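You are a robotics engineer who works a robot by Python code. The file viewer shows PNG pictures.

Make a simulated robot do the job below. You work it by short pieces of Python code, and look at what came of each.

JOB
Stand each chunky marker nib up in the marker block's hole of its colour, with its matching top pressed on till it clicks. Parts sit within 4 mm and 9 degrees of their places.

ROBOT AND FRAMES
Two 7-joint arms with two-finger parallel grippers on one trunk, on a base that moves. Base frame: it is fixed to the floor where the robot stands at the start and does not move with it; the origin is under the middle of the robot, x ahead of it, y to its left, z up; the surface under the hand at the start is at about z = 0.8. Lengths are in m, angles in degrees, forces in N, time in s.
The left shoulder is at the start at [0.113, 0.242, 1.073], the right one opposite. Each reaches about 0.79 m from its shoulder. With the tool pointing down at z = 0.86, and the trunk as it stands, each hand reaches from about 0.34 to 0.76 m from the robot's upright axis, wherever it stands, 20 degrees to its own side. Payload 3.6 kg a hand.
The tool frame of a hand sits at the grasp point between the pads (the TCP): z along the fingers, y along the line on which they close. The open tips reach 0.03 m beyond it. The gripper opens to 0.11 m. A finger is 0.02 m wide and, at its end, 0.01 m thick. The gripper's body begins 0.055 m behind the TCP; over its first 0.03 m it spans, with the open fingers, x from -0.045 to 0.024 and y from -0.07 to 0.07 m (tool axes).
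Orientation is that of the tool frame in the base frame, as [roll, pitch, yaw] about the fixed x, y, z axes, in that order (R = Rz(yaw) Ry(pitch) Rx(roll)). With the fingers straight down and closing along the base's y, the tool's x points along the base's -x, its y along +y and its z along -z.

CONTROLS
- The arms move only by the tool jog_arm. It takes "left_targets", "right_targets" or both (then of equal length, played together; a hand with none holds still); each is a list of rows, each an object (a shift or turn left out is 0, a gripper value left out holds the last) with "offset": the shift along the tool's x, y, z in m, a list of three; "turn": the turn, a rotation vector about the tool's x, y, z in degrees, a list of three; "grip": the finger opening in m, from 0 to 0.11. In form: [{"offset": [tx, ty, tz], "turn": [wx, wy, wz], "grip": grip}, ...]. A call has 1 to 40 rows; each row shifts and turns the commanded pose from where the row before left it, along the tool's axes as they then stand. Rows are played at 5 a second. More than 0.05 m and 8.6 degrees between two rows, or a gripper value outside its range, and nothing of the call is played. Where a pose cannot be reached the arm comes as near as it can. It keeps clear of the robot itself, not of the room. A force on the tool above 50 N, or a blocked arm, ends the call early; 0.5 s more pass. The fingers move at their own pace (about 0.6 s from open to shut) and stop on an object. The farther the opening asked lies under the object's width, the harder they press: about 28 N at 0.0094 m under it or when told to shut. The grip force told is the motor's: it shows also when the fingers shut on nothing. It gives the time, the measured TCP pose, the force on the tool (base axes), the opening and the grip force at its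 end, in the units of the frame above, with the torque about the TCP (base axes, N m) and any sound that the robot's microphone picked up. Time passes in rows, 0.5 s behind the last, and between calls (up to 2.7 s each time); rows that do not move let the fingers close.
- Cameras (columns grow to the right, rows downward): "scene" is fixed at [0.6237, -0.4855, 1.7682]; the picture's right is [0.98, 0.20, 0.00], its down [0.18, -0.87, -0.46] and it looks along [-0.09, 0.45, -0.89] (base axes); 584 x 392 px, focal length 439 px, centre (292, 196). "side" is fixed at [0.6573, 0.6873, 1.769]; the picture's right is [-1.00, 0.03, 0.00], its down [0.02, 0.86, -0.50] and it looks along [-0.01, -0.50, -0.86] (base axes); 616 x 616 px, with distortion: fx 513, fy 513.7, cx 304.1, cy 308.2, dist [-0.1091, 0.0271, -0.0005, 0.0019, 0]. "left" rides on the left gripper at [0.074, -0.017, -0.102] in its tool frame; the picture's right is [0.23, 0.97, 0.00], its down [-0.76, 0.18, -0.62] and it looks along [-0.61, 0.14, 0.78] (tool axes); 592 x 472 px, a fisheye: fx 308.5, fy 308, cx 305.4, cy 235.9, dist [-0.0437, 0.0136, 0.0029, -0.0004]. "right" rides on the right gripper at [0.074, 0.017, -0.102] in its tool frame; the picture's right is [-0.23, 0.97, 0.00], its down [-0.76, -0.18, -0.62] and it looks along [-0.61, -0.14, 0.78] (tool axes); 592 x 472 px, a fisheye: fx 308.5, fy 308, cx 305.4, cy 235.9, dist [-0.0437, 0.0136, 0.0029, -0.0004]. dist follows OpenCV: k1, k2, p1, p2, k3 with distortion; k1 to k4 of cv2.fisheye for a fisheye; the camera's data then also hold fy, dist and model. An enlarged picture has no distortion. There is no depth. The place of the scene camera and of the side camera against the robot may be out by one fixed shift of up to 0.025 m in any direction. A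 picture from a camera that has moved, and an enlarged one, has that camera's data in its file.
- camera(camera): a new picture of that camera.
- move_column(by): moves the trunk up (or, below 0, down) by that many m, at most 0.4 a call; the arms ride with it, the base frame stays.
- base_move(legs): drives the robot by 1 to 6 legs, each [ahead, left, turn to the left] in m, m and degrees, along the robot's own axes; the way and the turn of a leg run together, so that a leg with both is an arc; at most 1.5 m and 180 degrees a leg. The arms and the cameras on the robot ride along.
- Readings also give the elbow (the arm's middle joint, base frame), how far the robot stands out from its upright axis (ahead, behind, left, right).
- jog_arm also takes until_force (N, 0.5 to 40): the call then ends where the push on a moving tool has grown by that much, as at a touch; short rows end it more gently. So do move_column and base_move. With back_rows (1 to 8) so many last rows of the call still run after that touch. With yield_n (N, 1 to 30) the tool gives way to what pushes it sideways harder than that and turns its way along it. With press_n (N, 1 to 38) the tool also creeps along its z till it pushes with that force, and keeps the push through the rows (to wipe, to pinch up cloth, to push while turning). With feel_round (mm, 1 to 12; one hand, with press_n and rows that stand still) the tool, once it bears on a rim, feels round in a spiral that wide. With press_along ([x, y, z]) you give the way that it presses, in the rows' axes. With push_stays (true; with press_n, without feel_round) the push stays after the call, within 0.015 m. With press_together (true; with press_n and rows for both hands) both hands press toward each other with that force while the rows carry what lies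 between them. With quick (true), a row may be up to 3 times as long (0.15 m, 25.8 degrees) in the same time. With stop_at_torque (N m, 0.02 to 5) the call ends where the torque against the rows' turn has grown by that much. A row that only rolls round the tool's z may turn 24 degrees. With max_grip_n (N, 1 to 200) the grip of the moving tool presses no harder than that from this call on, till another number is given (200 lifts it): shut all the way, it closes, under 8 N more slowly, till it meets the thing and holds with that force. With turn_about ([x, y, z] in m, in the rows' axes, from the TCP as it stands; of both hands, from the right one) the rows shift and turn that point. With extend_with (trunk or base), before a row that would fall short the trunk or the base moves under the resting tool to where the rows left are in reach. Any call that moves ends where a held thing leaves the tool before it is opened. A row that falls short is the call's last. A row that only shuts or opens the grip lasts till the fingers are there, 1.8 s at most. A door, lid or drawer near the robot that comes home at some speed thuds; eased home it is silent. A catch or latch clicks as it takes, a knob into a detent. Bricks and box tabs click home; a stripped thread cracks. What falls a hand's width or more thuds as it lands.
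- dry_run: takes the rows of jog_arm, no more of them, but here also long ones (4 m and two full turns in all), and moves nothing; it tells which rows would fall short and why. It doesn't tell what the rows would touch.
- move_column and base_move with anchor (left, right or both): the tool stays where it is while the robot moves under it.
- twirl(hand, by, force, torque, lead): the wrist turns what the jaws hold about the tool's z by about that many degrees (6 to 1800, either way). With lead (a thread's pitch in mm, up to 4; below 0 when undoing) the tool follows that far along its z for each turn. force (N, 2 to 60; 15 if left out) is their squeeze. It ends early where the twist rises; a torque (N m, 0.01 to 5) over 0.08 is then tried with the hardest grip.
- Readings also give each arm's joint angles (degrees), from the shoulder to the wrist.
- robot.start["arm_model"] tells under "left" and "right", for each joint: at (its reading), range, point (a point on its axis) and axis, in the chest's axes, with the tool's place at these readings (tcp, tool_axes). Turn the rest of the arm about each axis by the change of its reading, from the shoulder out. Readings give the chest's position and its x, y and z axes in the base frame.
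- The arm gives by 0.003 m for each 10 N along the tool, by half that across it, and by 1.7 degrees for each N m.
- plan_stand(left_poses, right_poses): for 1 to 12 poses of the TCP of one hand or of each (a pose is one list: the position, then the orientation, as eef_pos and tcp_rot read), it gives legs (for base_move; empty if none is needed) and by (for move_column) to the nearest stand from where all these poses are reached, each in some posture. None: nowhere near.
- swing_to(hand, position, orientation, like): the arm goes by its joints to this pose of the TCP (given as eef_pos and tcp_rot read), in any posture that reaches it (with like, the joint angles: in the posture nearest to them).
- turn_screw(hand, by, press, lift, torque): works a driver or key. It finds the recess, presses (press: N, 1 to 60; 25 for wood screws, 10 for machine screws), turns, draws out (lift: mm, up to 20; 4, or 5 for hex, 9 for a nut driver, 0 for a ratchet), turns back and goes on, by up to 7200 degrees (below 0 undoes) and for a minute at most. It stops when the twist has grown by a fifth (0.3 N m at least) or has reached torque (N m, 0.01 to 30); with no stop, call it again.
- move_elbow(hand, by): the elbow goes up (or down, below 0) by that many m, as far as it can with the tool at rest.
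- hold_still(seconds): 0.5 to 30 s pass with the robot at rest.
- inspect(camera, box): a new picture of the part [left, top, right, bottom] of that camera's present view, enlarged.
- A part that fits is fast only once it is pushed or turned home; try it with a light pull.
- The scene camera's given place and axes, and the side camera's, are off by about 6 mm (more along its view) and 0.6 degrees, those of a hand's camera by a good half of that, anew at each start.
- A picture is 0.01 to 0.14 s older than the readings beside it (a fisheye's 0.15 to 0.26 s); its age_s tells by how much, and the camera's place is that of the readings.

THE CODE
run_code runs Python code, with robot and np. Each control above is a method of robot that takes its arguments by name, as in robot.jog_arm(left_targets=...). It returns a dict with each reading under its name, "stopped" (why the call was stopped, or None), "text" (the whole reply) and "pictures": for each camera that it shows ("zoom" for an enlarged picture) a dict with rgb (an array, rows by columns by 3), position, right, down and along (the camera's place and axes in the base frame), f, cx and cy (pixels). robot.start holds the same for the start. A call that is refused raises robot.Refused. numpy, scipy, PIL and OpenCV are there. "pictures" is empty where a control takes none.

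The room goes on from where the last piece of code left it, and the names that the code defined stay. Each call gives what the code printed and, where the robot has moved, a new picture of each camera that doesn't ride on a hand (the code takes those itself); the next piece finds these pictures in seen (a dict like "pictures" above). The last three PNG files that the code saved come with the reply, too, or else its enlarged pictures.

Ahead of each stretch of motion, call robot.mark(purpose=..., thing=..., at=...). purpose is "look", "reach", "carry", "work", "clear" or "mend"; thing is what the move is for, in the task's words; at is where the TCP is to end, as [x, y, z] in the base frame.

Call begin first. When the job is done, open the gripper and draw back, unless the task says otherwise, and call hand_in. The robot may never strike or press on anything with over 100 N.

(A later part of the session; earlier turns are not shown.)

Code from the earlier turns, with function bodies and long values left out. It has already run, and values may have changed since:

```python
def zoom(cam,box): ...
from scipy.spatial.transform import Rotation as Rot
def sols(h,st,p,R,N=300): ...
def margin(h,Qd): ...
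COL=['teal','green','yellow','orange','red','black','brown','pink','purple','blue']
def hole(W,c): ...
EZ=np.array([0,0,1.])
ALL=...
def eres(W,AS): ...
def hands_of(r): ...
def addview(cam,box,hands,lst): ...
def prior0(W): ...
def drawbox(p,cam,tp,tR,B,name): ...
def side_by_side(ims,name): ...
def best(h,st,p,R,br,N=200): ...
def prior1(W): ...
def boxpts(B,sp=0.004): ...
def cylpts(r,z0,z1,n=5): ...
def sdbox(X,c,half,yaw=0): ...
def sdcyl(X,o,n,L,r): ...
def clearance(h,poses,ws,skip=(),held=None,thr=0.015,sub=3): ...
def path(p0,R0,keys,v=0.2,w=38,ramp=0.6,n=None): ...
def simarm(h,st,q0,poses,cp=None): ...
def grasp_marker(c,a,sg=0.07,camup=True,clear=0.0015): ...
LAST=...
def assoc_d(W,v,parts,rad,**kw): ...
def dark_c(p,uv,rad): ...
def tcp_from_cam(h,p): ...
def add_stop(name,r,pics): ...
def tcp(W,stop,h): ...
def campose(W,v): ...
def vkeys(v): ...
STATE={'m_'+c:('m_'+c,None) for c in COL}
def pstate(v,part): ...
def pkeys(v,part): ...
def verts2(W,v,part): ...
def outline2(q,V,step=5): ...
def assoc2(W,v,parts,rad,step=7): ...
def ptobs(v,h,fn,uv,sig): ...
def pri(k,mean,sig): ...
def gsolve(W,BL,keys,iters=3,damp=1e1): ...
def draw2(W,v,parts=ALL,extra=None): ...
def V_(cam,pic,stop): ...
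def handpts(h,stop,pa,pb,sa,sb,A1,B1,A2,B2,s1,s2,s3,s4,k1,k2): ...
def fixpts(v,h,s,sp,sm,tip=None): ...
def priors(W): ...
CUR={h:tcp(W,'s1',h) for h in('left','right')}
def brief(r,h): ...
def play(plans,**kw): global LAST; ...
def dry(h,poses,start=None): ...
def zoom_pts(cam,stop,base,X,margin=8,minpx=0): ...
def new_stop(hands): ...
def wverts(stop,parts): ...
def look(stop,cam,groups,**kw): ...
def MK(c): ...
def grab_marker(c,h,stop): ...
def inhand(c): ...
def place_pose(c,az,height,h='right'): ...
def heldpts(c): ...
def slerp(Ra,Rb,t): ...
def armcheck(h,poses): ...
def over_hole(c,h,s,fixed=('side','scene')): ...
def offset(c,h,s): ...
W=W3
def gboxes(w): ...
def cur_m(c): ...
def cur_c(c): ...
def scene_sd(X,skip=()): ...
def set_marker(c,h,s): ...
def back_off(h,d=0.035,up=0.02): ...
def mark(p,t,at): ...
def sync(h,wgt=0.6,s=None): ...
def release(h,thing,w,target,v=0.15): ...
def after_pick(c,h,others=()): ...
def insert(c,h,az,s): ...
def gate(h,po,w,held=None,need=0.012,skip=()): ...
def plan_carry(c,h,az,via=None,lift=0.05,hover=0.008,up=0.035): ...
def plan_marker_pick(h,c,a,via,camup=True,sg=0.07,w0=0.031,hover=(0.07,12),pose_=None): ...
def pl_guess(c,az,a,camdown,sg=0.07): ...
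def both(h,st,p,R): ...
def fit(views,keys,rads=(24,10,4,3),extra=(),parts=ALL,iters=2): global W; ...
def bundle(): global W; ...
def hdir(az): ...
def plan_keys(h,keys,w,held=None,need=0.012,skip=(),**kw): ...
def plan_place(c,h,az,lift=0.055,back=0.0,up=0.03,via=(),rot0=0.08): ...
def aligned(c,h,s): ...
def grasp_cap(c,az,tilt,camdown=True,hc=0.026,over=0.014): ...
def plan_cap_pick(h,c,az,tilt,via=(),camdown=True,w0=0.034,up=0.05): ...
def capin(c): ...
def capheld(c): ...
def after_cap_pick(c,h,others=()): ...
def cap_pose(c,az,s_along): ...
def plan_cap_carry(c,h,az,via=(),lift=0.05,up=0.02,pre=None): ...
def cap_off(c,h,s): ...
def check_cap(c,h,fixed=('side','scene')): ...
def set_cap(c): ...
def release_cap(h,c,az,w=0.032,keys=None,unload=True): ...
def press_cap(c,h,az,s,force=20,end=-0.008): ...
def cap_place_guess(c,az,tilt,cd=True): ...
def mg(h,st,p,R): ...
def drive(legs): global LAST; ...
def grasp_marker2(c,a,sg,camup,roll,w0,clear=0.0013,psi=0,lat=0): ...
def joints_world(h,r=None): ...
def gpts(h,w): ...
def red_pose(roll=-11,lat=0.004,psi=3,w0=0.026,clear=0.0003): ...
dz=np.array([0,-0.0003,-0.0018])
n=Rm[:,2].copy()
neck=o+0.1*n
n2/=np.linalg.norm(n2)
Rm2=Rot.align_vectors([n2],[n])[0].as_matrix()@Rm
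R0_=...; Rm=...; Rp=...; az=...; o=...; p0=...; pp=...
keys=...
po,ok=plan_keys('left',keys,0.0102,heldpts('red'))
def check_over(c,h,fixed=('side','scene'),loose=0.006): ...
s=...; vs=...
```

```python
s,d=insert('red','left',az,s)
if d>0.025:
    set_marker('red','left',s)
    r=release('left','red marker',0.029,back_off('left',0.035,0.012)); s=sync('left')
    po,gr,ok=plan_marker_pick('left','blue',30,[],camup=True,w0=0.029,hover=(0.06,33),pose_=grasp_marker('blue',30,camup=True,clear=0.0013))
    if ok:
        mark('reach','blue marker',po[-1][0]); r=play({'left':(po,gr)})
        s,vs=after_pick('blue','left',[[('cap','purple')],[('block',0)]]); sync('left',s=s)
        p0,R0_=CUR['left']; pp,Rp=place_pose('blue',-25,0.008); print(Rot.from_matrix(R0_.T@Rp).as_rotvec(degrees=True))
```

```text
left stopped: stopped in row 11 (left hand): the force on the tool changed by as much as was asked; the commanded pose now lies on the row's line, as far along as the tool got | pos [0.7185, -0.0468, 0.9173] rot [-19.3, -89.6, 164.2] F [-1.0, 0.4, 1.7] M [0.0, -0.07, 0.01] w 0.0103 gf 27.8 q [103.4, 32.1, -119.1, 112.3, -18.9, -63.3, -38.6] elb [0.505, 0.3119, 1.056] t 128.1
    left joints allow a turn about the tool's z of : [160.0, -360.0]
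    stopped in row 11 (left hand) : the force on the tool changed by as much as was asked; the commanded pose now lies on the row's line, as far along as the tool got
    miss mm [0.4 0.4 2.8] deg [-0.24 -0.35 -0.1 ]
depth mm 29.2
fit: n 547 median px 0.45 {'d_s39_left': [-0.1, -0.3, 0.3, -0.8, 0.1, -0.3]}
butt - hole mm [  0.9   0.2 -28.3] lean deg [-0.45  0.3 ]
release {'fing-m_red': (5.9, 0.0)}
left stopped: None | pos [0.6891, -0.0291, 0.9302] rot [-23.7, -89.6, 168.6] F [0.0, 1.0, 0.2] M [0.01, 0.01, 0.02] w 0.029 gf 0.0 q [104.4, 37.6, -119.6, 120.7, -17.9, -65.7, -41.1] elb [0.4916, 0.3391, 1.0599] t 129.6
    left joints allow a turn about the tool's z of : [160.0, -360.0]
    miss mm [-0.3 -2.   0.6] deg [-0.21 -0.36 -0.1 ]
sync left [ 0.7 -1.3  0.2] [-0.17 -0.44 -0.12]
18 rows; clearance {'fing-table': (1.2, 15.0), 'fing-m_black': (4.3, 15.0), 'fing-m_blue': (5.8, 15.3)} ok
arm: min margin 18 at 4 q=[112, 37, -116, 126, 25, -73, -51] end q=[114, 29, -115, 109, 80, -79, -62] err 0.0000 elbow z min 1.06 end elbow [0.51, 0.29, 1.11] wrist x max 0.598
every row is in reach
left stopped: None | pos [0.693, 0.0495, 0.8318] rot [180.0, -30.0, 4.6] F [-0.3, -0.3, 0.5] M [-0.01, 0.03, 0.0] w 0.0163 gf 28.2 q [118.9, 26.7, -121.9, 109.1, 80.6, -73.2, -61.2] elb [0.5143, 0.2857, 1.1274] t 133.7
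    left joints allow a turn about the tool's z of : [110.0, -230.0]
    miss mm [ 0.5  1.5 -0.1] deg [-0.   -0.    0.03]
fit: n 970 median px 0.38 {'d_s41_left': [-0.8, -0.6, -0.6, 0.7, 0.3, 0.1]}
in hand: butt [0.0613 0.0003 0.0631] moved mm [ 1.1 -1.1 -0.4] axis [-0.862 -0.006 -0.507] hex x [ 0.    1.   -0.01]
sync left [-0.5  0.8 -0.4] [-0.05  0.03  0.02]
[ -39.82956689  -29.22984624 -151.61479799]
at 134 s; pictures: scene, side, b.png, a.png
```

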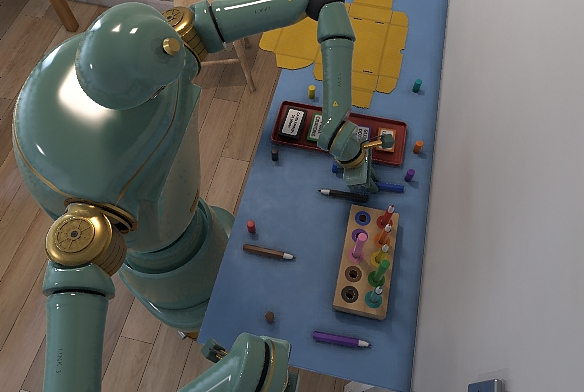

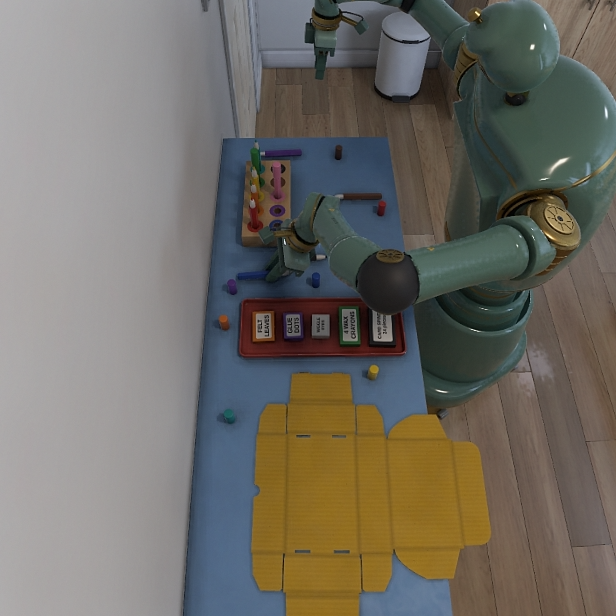

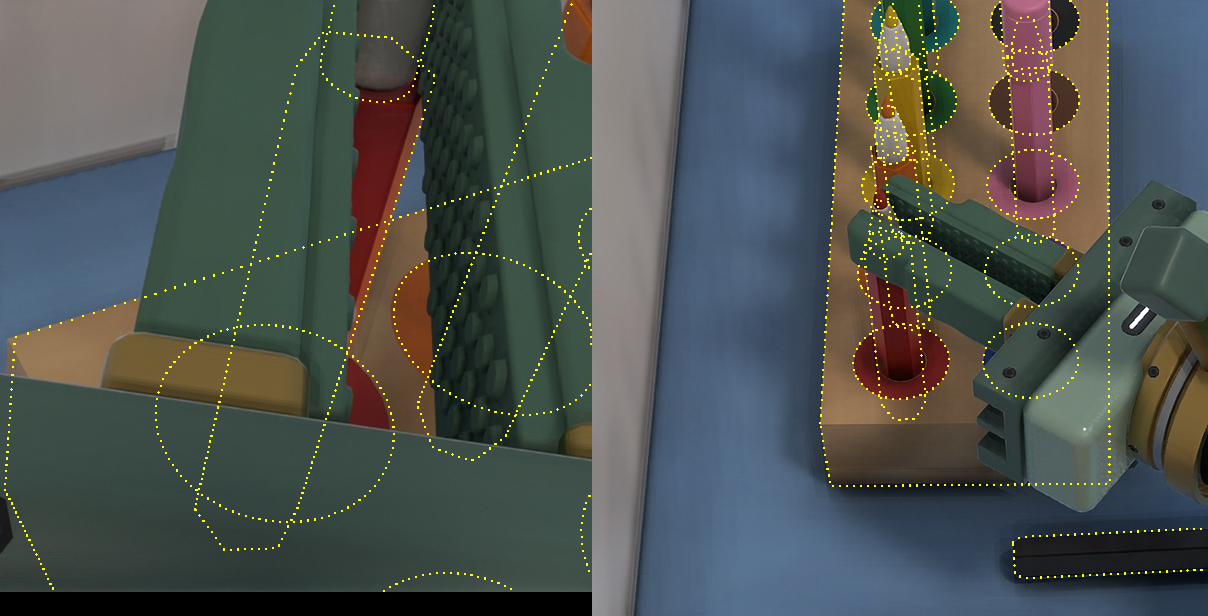

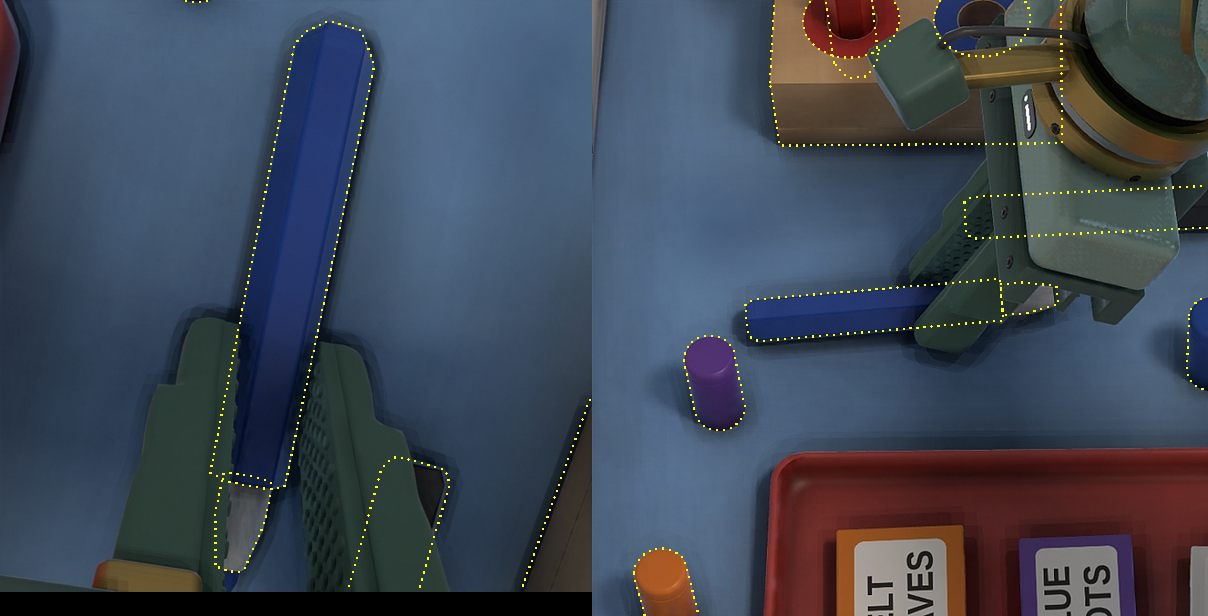

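```python
az=-30; p0,R0_=CUR['left']; pp,Rp=place_pose('blue',az,0.008)
keys=[(p0+np.array([-0.005,0,0.06]),slerp(R0_,Rp,0.06),dict(v=0.12)),(pp+np.array([-0.012,0.025,0.03]),Rp),(pp,Rp,dict(v=0.06))]
po,ok=plan_keys('left',keys,0.0163,heldpts('blue')); print('seated',clearance('left',[(pp-0.036*EZ,Rp)],0.031,thr=0.03))
if ok:
    mark('carry','blue marker',pp-0.036*EZ); play({'left':(po,None)}); s,vs=check_over('blue','left')
    if aligned('blue','left',s): s,d=insert('blue','left',az,s)
```

```text
29 rows; clearance {'held-table': (3.6, 0.0), 'fing-table': (5.3, 0.0), 'held-block': (7.8, 28.0), 'fing-m_black': (11.4, 0.0), 'held-c_purple': (17.0, 1.7), 'held-m_black': (21.4, 0.0)} ok
arm: min margin 14 at 23 q=[101, 40, -90, 130, 52, -74, 92] end q=[97, 35, -91, 125, 46, -76, 96] err 0.0000 elbow z min 1.04 end elbow [0.5, 0.32, 1.04] wrist x max 0.600
every row is in reach
seated {'fing-m_red': (27.2, 0.0)}
left stopped: None | pos [0.6676, -0.0491, 0.9309] rot [-179.6, 59.4, 150.1] F [0.3, 0.0, 0.1] M [0.04, -0.01, 0.03] w 0.0163 gf 27.6 q [99.6, 34.9, -93.7, 125.3, 46.1, -74.1, 97.4] elb [0.4998, 0.3184, 1.0465] t 139.9
    left joints allow a turn about the tool's z of : [330.0, -140.0]
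    miss mm [-0.3 -0.3 -1.3] deg [ 0.17  0.03 -0.44]
fit: n 1519 median px 0.23 {'d_s42_left': [-0.2, 0.3, 0.3, -0.6, -0.2, -0.3]}
butt - hole mm [-0.   0.2  7. ] lean deg [ 0.18 -0.2 ]
left stopped: stopped in row 11 (left hand): the force on the tool changed by as much as was asked; the commanded pose now lies on the row's line, as far along as the tool got | pos [0.6662, -0.0499, 0.8965] rot [-178.9, 59.9, 151.3] F [-0.4, 0.6, 1.9] M [0.0, 0.0, 0.0] w 0.0163 gf 27.7 q [94.6, 34.6, -95.7, 124.0, 38.5, -72.8, 99.2] elb [0.4986, 0.3197, 1.0235] t 142.7
    left joints allow a turn about the tool's z of : [330.0, -150.0]
    stopped in row 11 (left hand) : the force on the tool changed by as much as was asked; the commanded pose now lies on the row's line, as far along as the tool got
    miss mm [-1.3 -1.2  4.2] deg [-0.38 -0.02  0.21]
depth mm 27.8
fit: n 1621 median px 0.36 {'d_s43_left': [0.3, 0.0, -0.7, 1.2, 1.3, 0.8]}
butt - hole mm [ -0.8  -0.9 -28. ] lean deg [0.05 0.27]
at 143 s; pictures: scene, side, a.png, b.png
```

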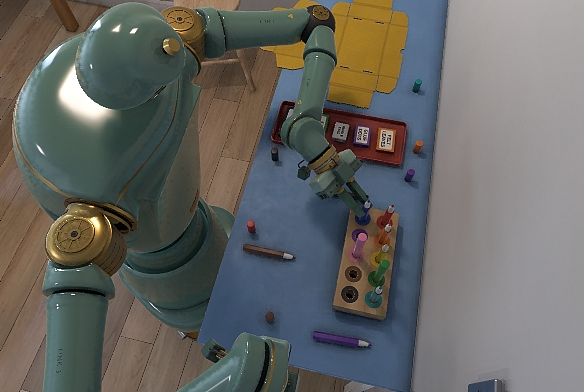

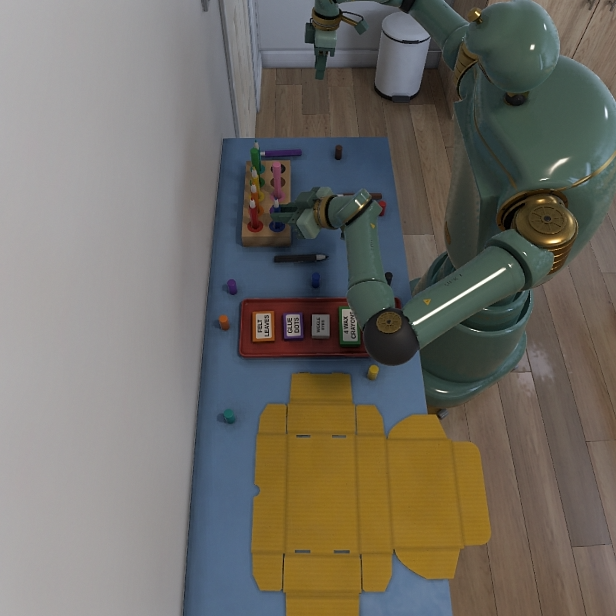

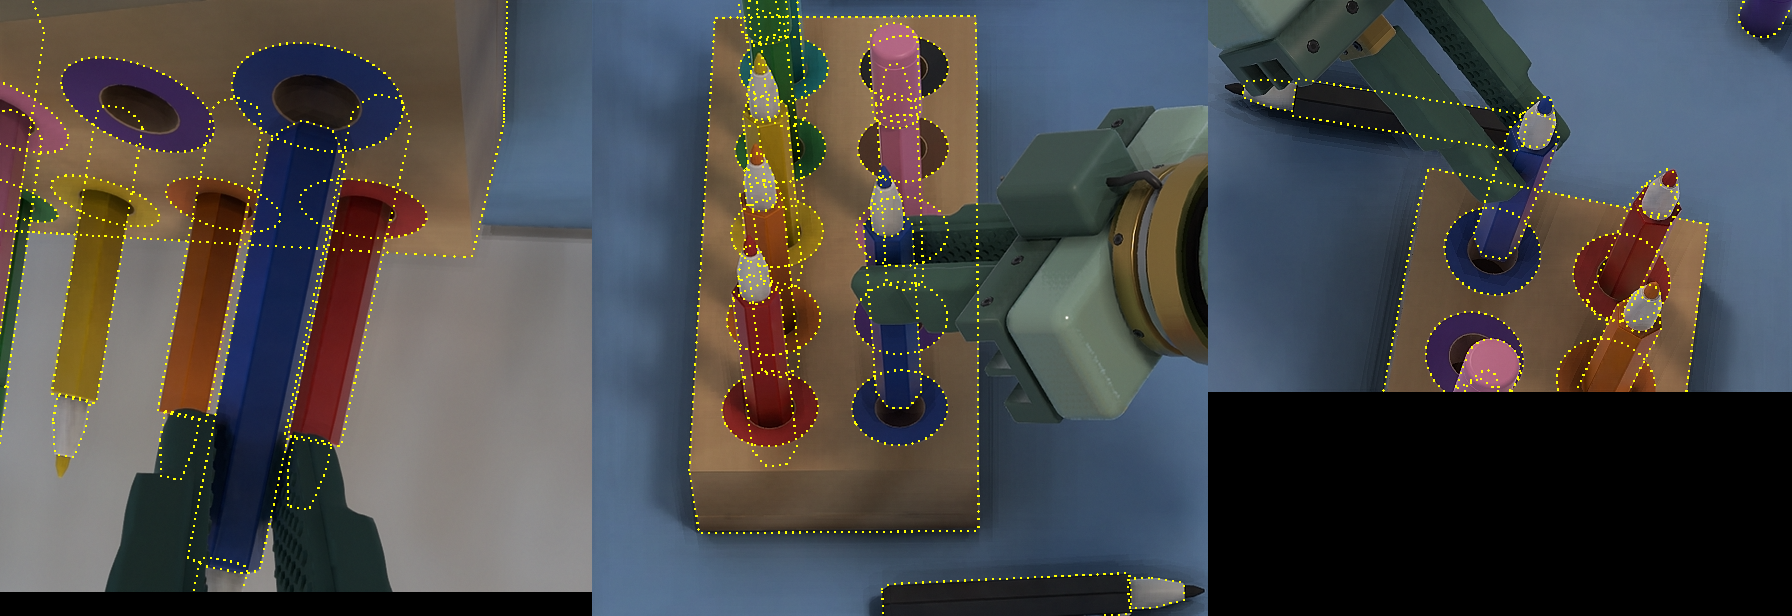

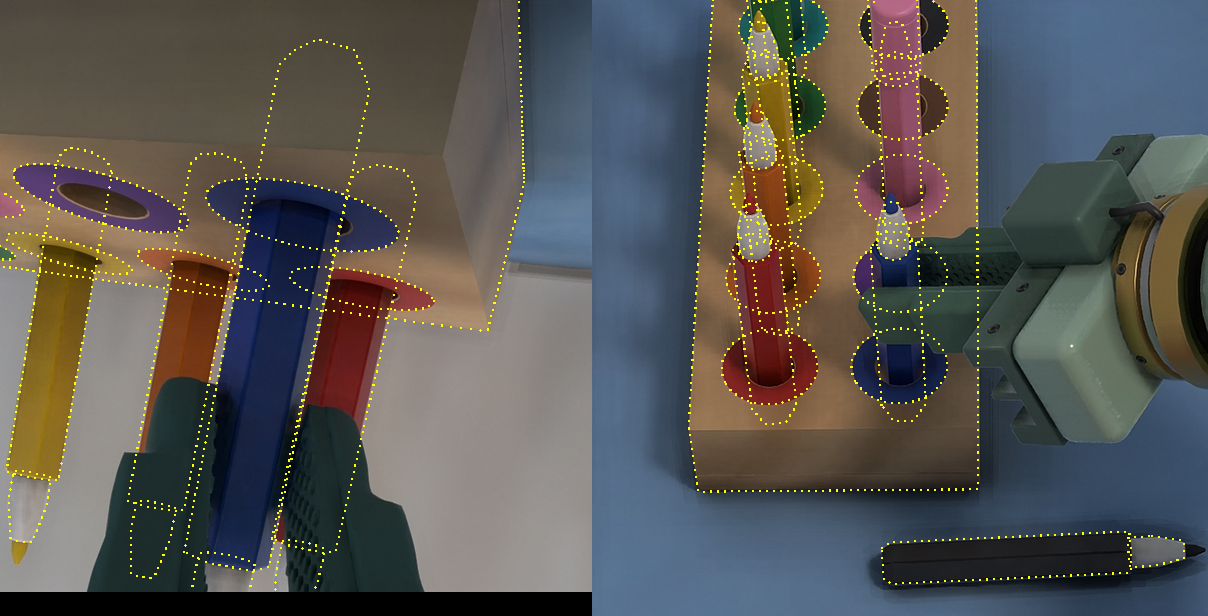

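```python
set_marker('blue','left',s)
r=release('left','blue marker',0.032,back_off('left',0.035,0.015)); s=sync('left')
st=(0.118,-0.076,0.3)
def mg2(h,p,R):
    Qd,P=sols(h,st,p,R,60); m=(Qd[:,5]<-15)&(P[:,3,2]>0.97)&(Qd[:,2]<20)
    return int(margin(h,Qd[m]).max()) if m.any() else -1
for h,c,azs,azp in (('left','blue',(-20,-50,-80),(-20,-45)),('left','orange',(0,-25),(-20,-45)),('left','yellow',(-50,-80,-110,-140),(-30,-60)),('left','teal',(20,0,-25),(-35,-60)),('left','purple',(0,-25),(-20,-45)),('left','red',(-60,-90,-120),(-30,-60)),('left','black',(-60,-90,-120,-150),(-35,-60)),('right','red',(60,90,120,170),(30,60)),('right','brown',(30,70,110,150),(30,70)),('right','black',(40,70,100),(30,70))):
    for t in (5,15,25):
        print(h,c,t,'pick',{a:mg2(h,*grasp_cap(c,a,t)) for a in azs},'place',{a:mg2(h,*cap_place_guess(c,a,t)) for a in azp})
```

```text
release {'fing-m_blue': (7.2, 1.0)}
left stopped: None | pos [0.6368, -0.0321, 0.9109] rot [-178.9, 59.9, 151.3] F [-0.1, 0.5, 0.4] M [0.0, -0.01, 0.02] w 0.0321 gf 0.1 q [95.0, 38.9, -94.6, 132.5, 40.9, -78.1, 101.3] elb [0.4842, 0.3387, 1.0286] t 144.2
    left joints allow a turn about the tool's z of : [330.0, -140.0]
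    miss mm [-0.4 -0.9  0. ] deg [-0.38 -0.02  0.21]
sync left [-0.9 -0.9  0.6] [-0.33  0.04  0.14]
left blue 5 pick {-20: 28, -50: 29, -80: 31} place {-20: 26, -45: 30}
left blue 15 pick {-20: 20, -50: 23, -80: 28} place {-20: 36, -45: 39}
left blue 25 pick {-20: 13, -50: 18, -80: 27} place {-20: 42, -45: 46}
left orange 5 pick {0: 51, -25: 51} place {-20: 18, -45: 18}
left orange 15 pick {0: 58, -25: 57} place {-20: 25, -45: 27}
left orange 25 pick {0: 60, -25: 63} place {-20: 31, -45: 35}
left yellow 5 pick {-50: 11, -80: 13, -110: 15, -140: 16} place {-30: 7, -60: 6}
left yellow 15 pick {-50: 11, -80: 17, -110: 21, -140: 24} place {-30: 18, -60: 19}
left yellow 25 pick {-50: 11, -80: 20, -110: 26, -140: 20} place {-30: 25, -60: 27}
left teal 5 pick {20: 45, 0: 44, -25: 41} place {-35: -1, -60: -1}
left teal 15 pick {20: 62, 0: 61, -25: 54} place {-35: -1, -60: -1}
left teal 25 pick {20: 66, 0: 69, -25: 59} place {-35: 6, -60: 8}
left purple 5 pick {0: 43, -25: 44} place {-20: 25, -45: 26}
left purple 15 pick {0: 49, -25: 51} place {-20: 30, -45: 33}
left purple 25 pick {0: 54, -25: 55} place {-20: 34, -45: 39}
left red 5 pick {-60: 22, -90: 23, -120: 25} place {-30: 27, -60: 27}
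left red 15 pick {-60: 14, -90: 17, -120: 22} place {-30: 34, -60: 34}
left red 25 pick {-60: 8, -90: 12, -120: 21} place {-30: 40, -60: 42}
left black 5 pick {-60: -1, -90: -1, -120: 0, -150: 1} place {-35: -1, -60: -1}
left black 15 pick {-60: -1, -90: -1, -120: 2, -150: 7} place {-35: 5, -60: 6}
left black 25 pick {-60: -1, -90: -1, -120: 5, -150: 13} place {-35: 12, -60: 15}
right red 5 pick {60: 5, 90: 6, 120: 8, 170: 11} place {30: 23, 60: 23}
right red 15 pick {60: -1, 90: 2, 120: 7, 170: 16} place {30: 30, 60: 31}
right red 25 pick {60: -1, 90: -1, 120: 8, 170: 22} place {30: 37, 60: 39}
right brown 5 pick {30: 9, 70: 11, 110: 14, 150: 16} place {30: 27, 70: 24}
right brown 15 pick {30: 3, 70: 10, 110: 17, 150: 23} place {30: 38, 70: 31}
right brown 25 pick {30: -1, 70: 9, 110: 22, 150: 22} place {30: 35, 70: 37}
right black 5 pick {40: 8, 70: 9, 100: 10} place {30: 26, 70: 23}
right black 15 pick {40: 10, 70: 15, 100: 17} place {30: 37, 70: 29}
right black 25 pick {40: 12, 70: 20, 100: 23} place {30: 33, 70: 34}
at 144 s; pictures: scene, side
```

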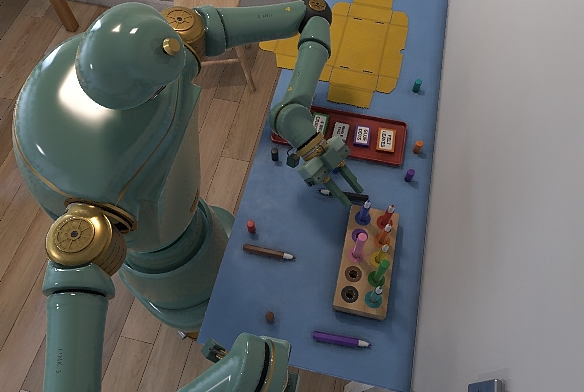

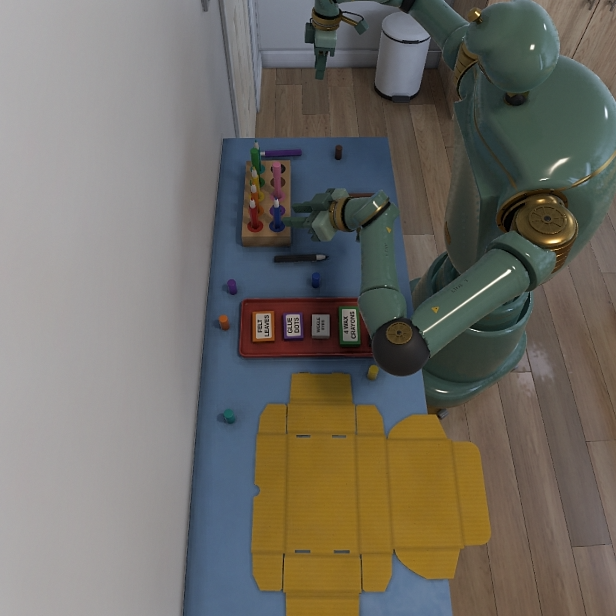

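```python
def landmarks(c,h):
    p=CUR[h][0]; out=[]
    for k in COL:
        if k!=c and not STATE['c_'+k][1] and not STATE['c_'+k][0].startswith('p') and np.linalg.norm(cur_c(k)-p)<0.25: out.append([('cap',k)])
    return out[:3]+[[('block',0)]]
def pick_cap(h,c,az,tilt,via=(),up=0.055,w0=0.032):
    po,gr,ok=plan_cap_pick(h,c,az,tilt,via=via,w0=w0,up=up)
    if not ok: print('PICK NOT RUN'); return False
    mark('reach',c+' top',po[-1][0]); r=play({h:(po,gr)})
    if r['stopped'] or not 0.0155<r[h+'_gripper_width']<0.0185: print('ODD GRIP'); return False
    s,vs=after_cap_pick(c,h,landmarks(c,h)); sync(h,s=s); return True
def put_cap(h,c,az,via=(),lift=0.06,pre=None,up=0.02,keys=None):
    po,ok=plan_cap_carry(c,h,az,via=via,lift=lift,pre=pre,up=up)
    if not ok: print('CARRY NOT RUN'); return False
    mark('carry',c+' top',po[-1][0]); r=play({h:(po,None)})
    if r['stopped']: return False
    s,vs,(z,lat)=check_cap(c,h)
    if lat>0.004 or z<0.031: print('OFF'); return False
    s,r,done=press_cap(c,h,az,s); print('snapped',done)
    if not done: return False
    p0,R0_=cap_pose(c,az,-0.0005)
    r=release_cap(h,c,az,keys=keys or [(p0-R0_[:,2]*0.05,R0_,dict(v=0.15,ramp=0.4))])
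    if r: sync(h)
    return r is not None
if pick_cap('left','blue',-35,15): put_cap('left','blue',-35)
```

```text
14 rows; clearance {'fing-c_blue': (7.0, 12.0), 'fing-tray': (9.8, 13.0), 'fing-table': (9.8, 13.0), 'fing-m_blue': (24.8, 0.0)} ok
arm: min margin 11 at 1 q=[98, 40, -95, 133, 48, -77, 98] end q=[108, 46, -104, 123, 98, -81, 67] err 0.0000 elbow z min 1.03 end elbow [0.46, 0.37, 1.08] wrist x max 0.560
every row is in reach
left stopped: None | pos [0.6006, 0.0782, 0.8397] rot [-179.7, 15.0, 145.3] F [-0.8, -0.2, -0.5] M [-0.03, 0.0, -0.02] w 0.0174 gf 27.9 q [107.8, 46.6, -103.5, 122.6, 98.1, -80.6, 67.1] elb [0.4628, 0.3767, 1.0819] t 147.9
    left joints allow a turn about the tool's z of : [240.0, -100.0]
    miss mm [-0.1  0.4 -1.4] deg [-0.24  0.17  0.22]
fit: n 308 median px 0.46 {'d_s45_left': [0.0, -0.0, 0.1, -0.0, -0.0, -0.1]}
cap in hand [ 0.0059 -0.0001  0.0406] moved mm [-0.4 -0.4  0.4] tilt deg [ 0.  -0.1]
sync left [-0.2 -0.1 -0.9] [-0.19  0.18  0.3 ]
13 rows; clearance {'held-m_blue': (6.6, 12.0), 'held-table': (6.9, 0.0), 'fing-m_blue': (15.8, 12.0), 'fing-table': (16.0, 0.0), 'fing-tray': (17.1, 0.0)} ok
arm: min margin 21 at 1 q=[111, 47, -102, 123, 103, -83, 67] end q=[122, 18, -96, 90, 125, -93, 66] err 0.0000 elbow z min 1.08 end elbow [0.52, 0.23, 1.16] wrist x max 0.644
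every row is in reach
left stopped: None | pos [0.6823, -0.0581, 0.9834] rot [-179.7, 15.2, 146.3] F [0.4, 0.0, -0.5] M [-0.03, 0.04, 0.03] w 0.0174 gf 28.1 q [123.6, 17.7, -97.5, 90.4, 125.2, -90.7, 65.5] elb [0.5204, 0.2349, 1.1651] t 150.8
    left joints allow a turn about the tool's z of : [270.0, -140.0]
    miss mm [-2.  -0.4  0.4] deg [-0.15 -0.26  0.06]
fit: n 1874 median px 0.26 {'d_s46_left': [0.4, -0.1, -0.0, -0.9, -0.4, 0.1]}
rim above shoulder mm 36.8 off axis mm [-0.9  1. ] marker lean deg [-0.1 -0.3] top lean [-0.2  0.2]
rim above shoulder mm 36.8 off axis mm [-0.9  1. ] marker lean deg [-0.1 -0.3] top lean [-0.2  0.2]
left stopped: None | pos [0.6847, -0.0598, 0.9468] rot [-179.6, 15.1, 145.9] F [-1.1, 0.1, 18.9] M [0.0, 0.06, 0.04] w 0.0174 gf 28.2 q [119.4, 17.7, -98.6, 91.1, 120.1, -87.6, 64.8] elb [0.5267, 0.2309, 1.1459] t 154.1
    left joints allow a turn about the tool's z of : [250.0, -140.0]
    heard : snap
    miss mm [ 1.  -1.   7.8] deg [-0.17 -0.11 -0.37]
fit: n 521 median px 0.38 {'d_s47_left': [-0.1, 0.9, -0.1, 0.7, 0.1, 2.8]}
rim above shoulder mm -0.3 off axis mm [0.5 0.1] marker lean deg [-0.1 -0.3] top lean [-0.1  0.1]
snapped True
5 rows; clearance {'fing-c_blue': (6.8, 0.0), 'fing-m_blue': (9.9, 1.7), 'fing-m_red': (23.0, 0.0)} ok
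left stopped: None | pos [0.6735, -0.0518, 0.9928] rot [179.9, 14.5, 145.8] F [-0.3, 0.8, -0.1] M [-0.01, 0.01, -0.01] w 0.0325 gf 0.0 q [125.2, 18.7, -97.1, 92.2, 127.4, -92.4, 66.2] elb [0.516, 0.2356, 1.1744] t 156.0
    left joints allow a turn about the tool's z of : [270.0, -140.0]
    miss mm [ 0.4 -0.3 -2. ] deg [ 0.57  0.11 -0.34]
sync left [ 0.3 -0.9 -1.6] [ 0.54  0.14 -0.38]
at 156 s; pictures: scene, side, a.png, b.png
```

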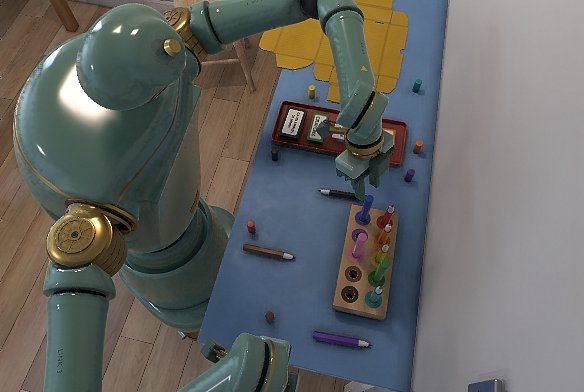

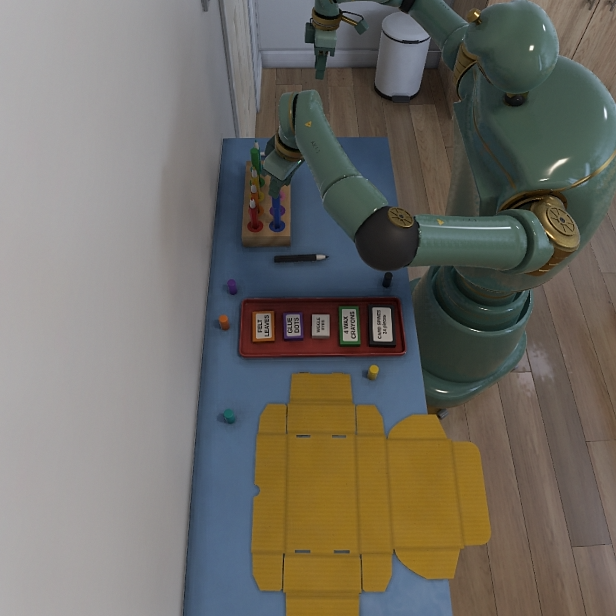

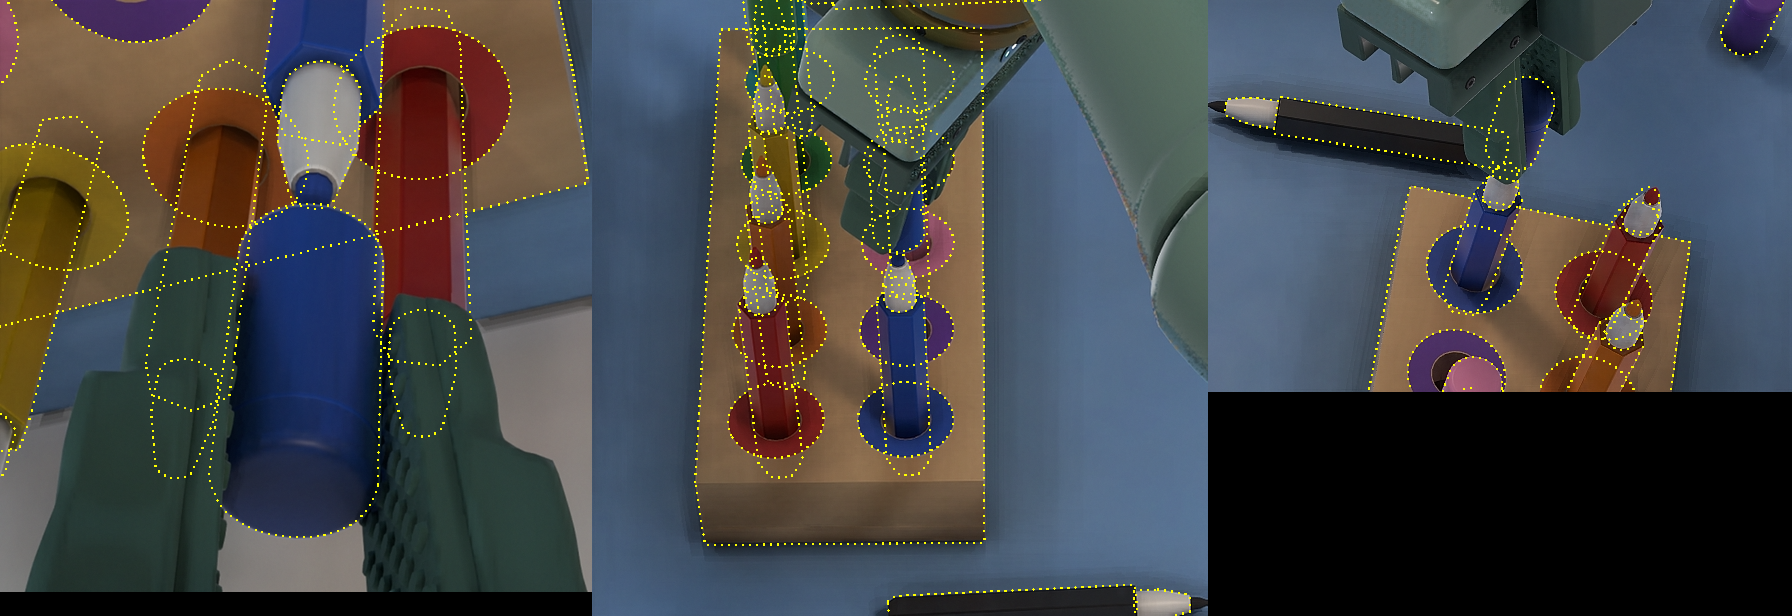

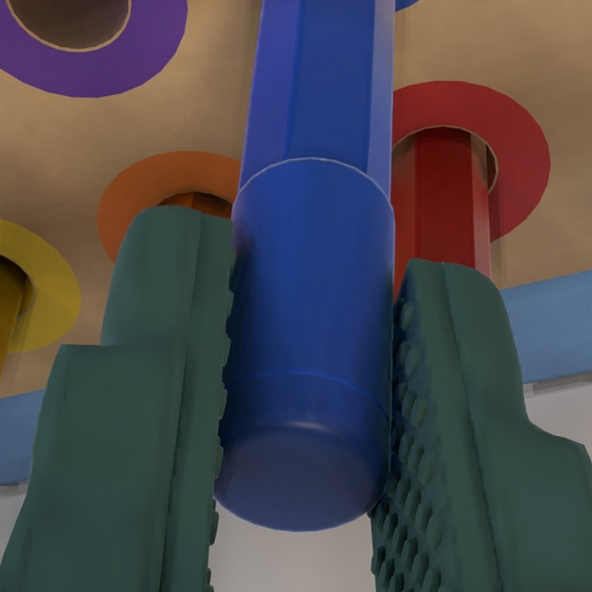

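```python
p0,R0_=CUR['left']
for az,t in ((-70,3),(-90,5),(-110,8)):
    print(az,t); po,gr,ok=plan_cap_pick('left','red',az,t,via=[(p0+np.array([-0.04,0.0,0.0]),R0_)],w0=0.032,up=0.055)
    Qs,Ps,Es=simarm('left',None,LAST['left_joint angles'],po,cp=(np.array(LAST['chest position']),Rot.from_matrix(np.array(LAST['chest axes']).T).as_matrix())); print(Ps[-1,3:].round(3).tolist())
side_by_side([zoom('side',[400,90,616,330]),zoom('scene',[100,60,300,260])],'a.png')
```

```text
-70 3
15 rows; clearance {'fing-c_red': (7.0, 13.0), 'fing-table': (11.5, 14.0), 'fing-c_blue': (23.9, 0.0), 'fing-m_brown': (24.3, 14.0)} ok
arm: min margin 23 at 10 q=[118, 2, -99, 121, 120, -88, 73] end q=[112, 1, -103, 120, 113, -87, 74] err 0.0000 elbow z min 1.11 end elbow [0.54, 0.14, 1.11] wrist x max 0.625
every row is in reach
[[0.541, 0.143, 1.104], [0.525, 0.051, 1.081], [0.435, -0.117, 1.031], [0.436, -0.119, 0.976]]
-90 5
17 rows; clearance {'fing-c_red': (7.0, 14.7), 'fing-table': (11.2, 16.0), 'fing-c_blue': (23.9, 0.0)} ok
arm: min margin 22 at 12 q=[113, 4, -96, 122, 119, -91, 54] end q=[108, 3, -100, 121, 111, -90, 54] err 0.0000 elbow z min 1.08 end elbow [0.54, 0.16, 1.08] wrist x max 0.626
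every row is in reach
[[0.543, 0.157, 1.082], [0.528, 0.063, 1.064], [0.439, -0.109, 1.031], [0.439, -0.114, 0.976]]
-110 8
19 rows; clearance {'fing-c_red': (7.0, 16.7), 'fing-table': (10.7, 18.0), 'fing-m_brown': (19.6, 18.0), 'fing-c_blue': (24.0, 0.0)} ok
arm: min margin 22 at 14 q=[108, 7, -93, 122, 119, -94, 33] end q=[102, 6, -97, 121, 111, -92, 32] err 0.0000 elbow z min 1.06 end elbow [0.54, 0.17, 1.06] wrist x max 0.625
every row is in reach
[[0.543, 0.173, 1.055], [0.531, 0.077, 1.045], [0.449, -0.1, 1.03], [0.446, -0.107, 0.975]]
at 156 s; pictures: scene, side, a.png
```

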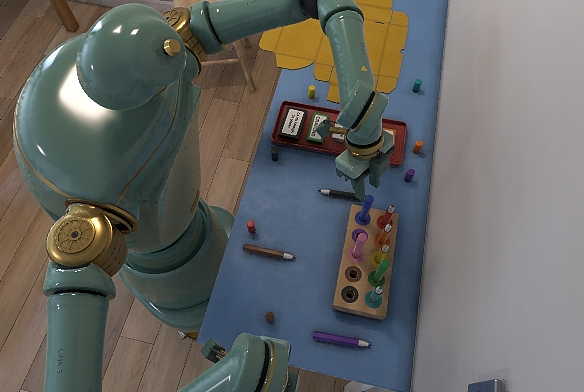

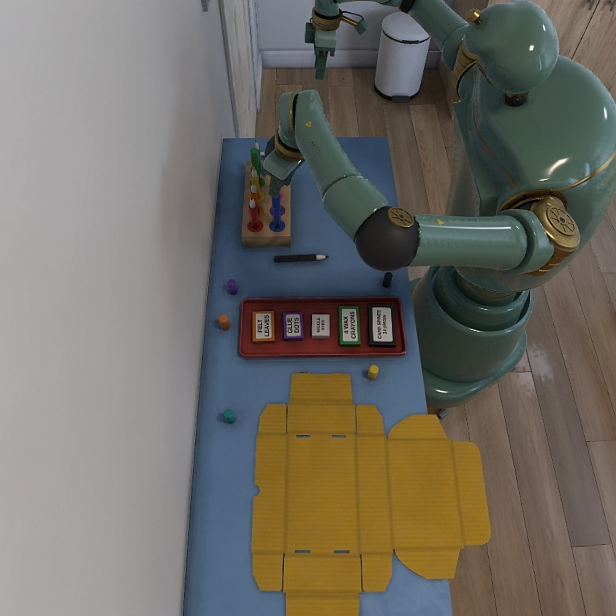

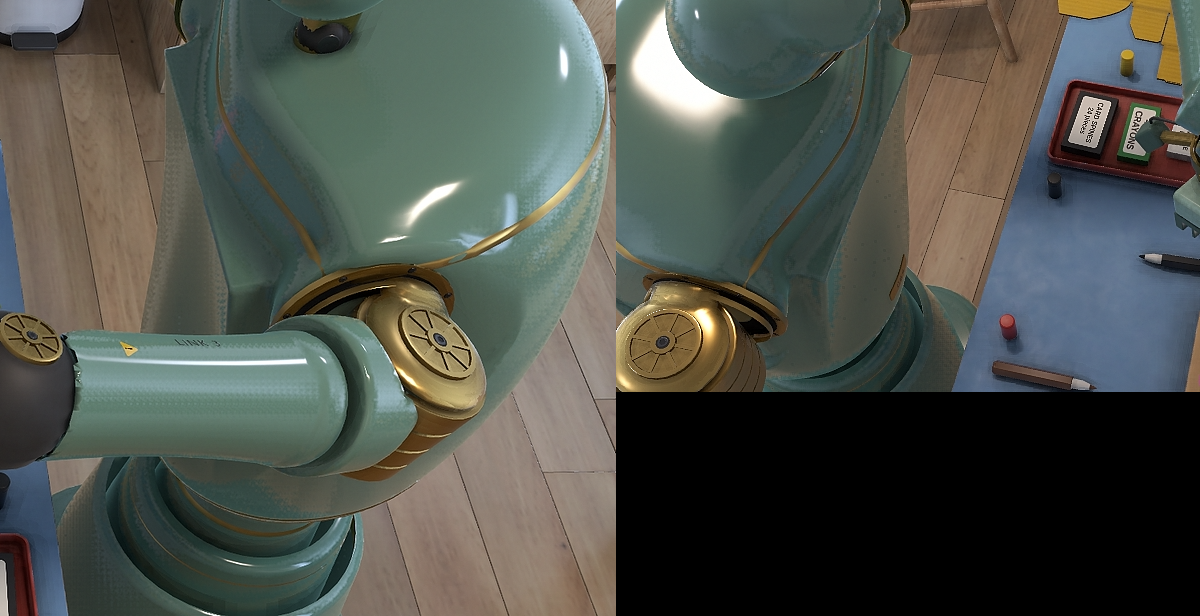

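```python
if pick_cap('left','red',-75,6,via=[(p0+np.array([-0.04,0.0,0.0]),R0_)]):
    put_cap('left','red',-45,pre=0.11,up=0.025)
```

```text
15 rows; clearance {'fing-c_red': (7.0, 13.0), 'fing-table': (11.0, 14.0), 'fing-c_blue': (23.9, 0.0)} ok
arm: min margin 21 at 10 q=[116, 4, -98, 123, 117, -87, 69] end q=[110, 3, -102, 122, 109, -86, 70] err 0.0000 elbow z min 1.10 end elbow [0.54, 0.15, 1.1] wrist x max 0.625
every row is in reach
left stopped: None | pos [0.4401, -0.124, 0.8421] rot [-179.9, 6.0, 104.9] F [-1.3, 1.8, 0.0] M [0.0, -0.03, -0.03] w 0.0174 gf 28.2 q [111.6, 2.7, -103.4, 121.9, 108.7, -84.2, 68.8] elb [0.5409, 0.1521, 1.1045] t 159.8
    left joints allow a turn about the tool's z of : [270.0, -20.0]
    miss mm [1.4 1.2 0.6] deg [-0.03  0.1  -0.11]
fit: n 455 median px 0.41 {'d_s49_left': [-0.1, -0.4, -0.1, -0.3, 0.1, -1.3]}
cap in hand [0.0029 0.0001 0.0432] moved mm [0.8 1.1 0.2] tilt deg [-0.  -0.1]
sync left [0.8 0.5 0.9] [-0.03  0.1  -0.18]
17 rows; clearance {'held-table': (6.4, 0.0), 'held-m_red': (6.6, 16.0), 'held-c_blue': (15.0, 11.7), 'fing-table': (18.8, 0.0), 'fing-m_red': (18.9, 16.0), 'held-m_blue': (22.3, 11.3)} ok
arm: min margin 22 at 1 q=[115, 3, -100, 122, 114, -86, 68] end q=[118, 6, -94, 61, 136, -107, 45] err 0.0000 elbow z min 1.11 end elbow [0.53, 0.17, 1.15] wrist x max 0.723
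every row is in reach
left stopped: None | pos [0.7382, -0.0605, 0.9862] rot [-179.6, 5.9, 136.7] F [-0.7, -0.3, 0.2] M [-0.01, -0.01, 0.0] w 0.0174 gf 27.8 q [119.9, 6.2, -96.7, 61.2, 137.9, -105.3, 44.1] elb [0.5347, 0.1725, 1.1533] t 163.7
    left joints allow a turn about the tool's z of : [250.0, -140.0]
    miss mm [ 1.2 -0.6  0.8] deg [-0.16  0.19  0.21]
fit: n 1574 median px 0.28 {'d_s50_left': [-0.2, 0.9, -0.7, 0.6, 0.1, 0.1]}
rim above shoulder mm 35.7 off axis mm [-0.7  1.7] marker lean deg [ 0.3 -0.4] top lean [0.1 0.1]
rim above shoulder mm 35.7 off axis mm [-0.7  1.7] marker lean deg [ 0.3 -0.4] top lean [0.1 0.1]
left stopped: None | pos [0.7376, -0.0606, 0.9498] rot [-179.7, 6.0, 136.7] F [-0.9, 0.4, 12.8] M [0.01, 0.01, -0.01] w 0.0174 gf 28.0 q [116.0, 6.8, -97.1, 63.1, 132.7, -101.0, 43.4] elb [0.5361, 0.1744, 1.1331] t 166.8
    left joints allow a turn about the tool's z of : [240.0, -150.0]
    heard : snap
    miss mm [0.1 0.3 8.3] deg [-0.17  0.01  0.06]
fit: n 448 median px 0.21 {'d_s51_left': [0.0, 0.3, -0.4, 0.3, -0.1, -0.1]}
rim above shoulder mm -0.7 off axis mm [-0.2  0.2] marker lean deg [ 0.3 -0.4] top lean [-0.   0.2]
snapped True
5 rows; clearance {'fing-c_red': (7.0, 0.3), 'fing-m_red': (10.1, 1.0), 'fing-m_orange': (13.0, 0.0), 'fing-c_blue': (16.7, 0.0), 'fing-m_blue': (22.1, 1.0)} ok
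left stopped: None | pos [0.7342, -0.056, 1.0005] rot [-179.8, 5.9, 136.7] F [0.5, -0.6, 0.9] M [0.0, 0.0, -0.02] w 0.0325 gf 0.1 q [121.0, 6.7, -95.6, 61.7, 139.0, -107.3, 45.4] elb [0.5297, 0.1735, 1.161] t 168.9
    left joints allow a turn about the tool's z of : [250.0, -140.0]
    miss mm [0.3 1.3 1.8] deg [-0.03  0.02  0.07]
sync left [0.3 1.  1.1] [0.01 0.01 0.03]
at 169 s; pictures: scene, side, a.png, b.png
```

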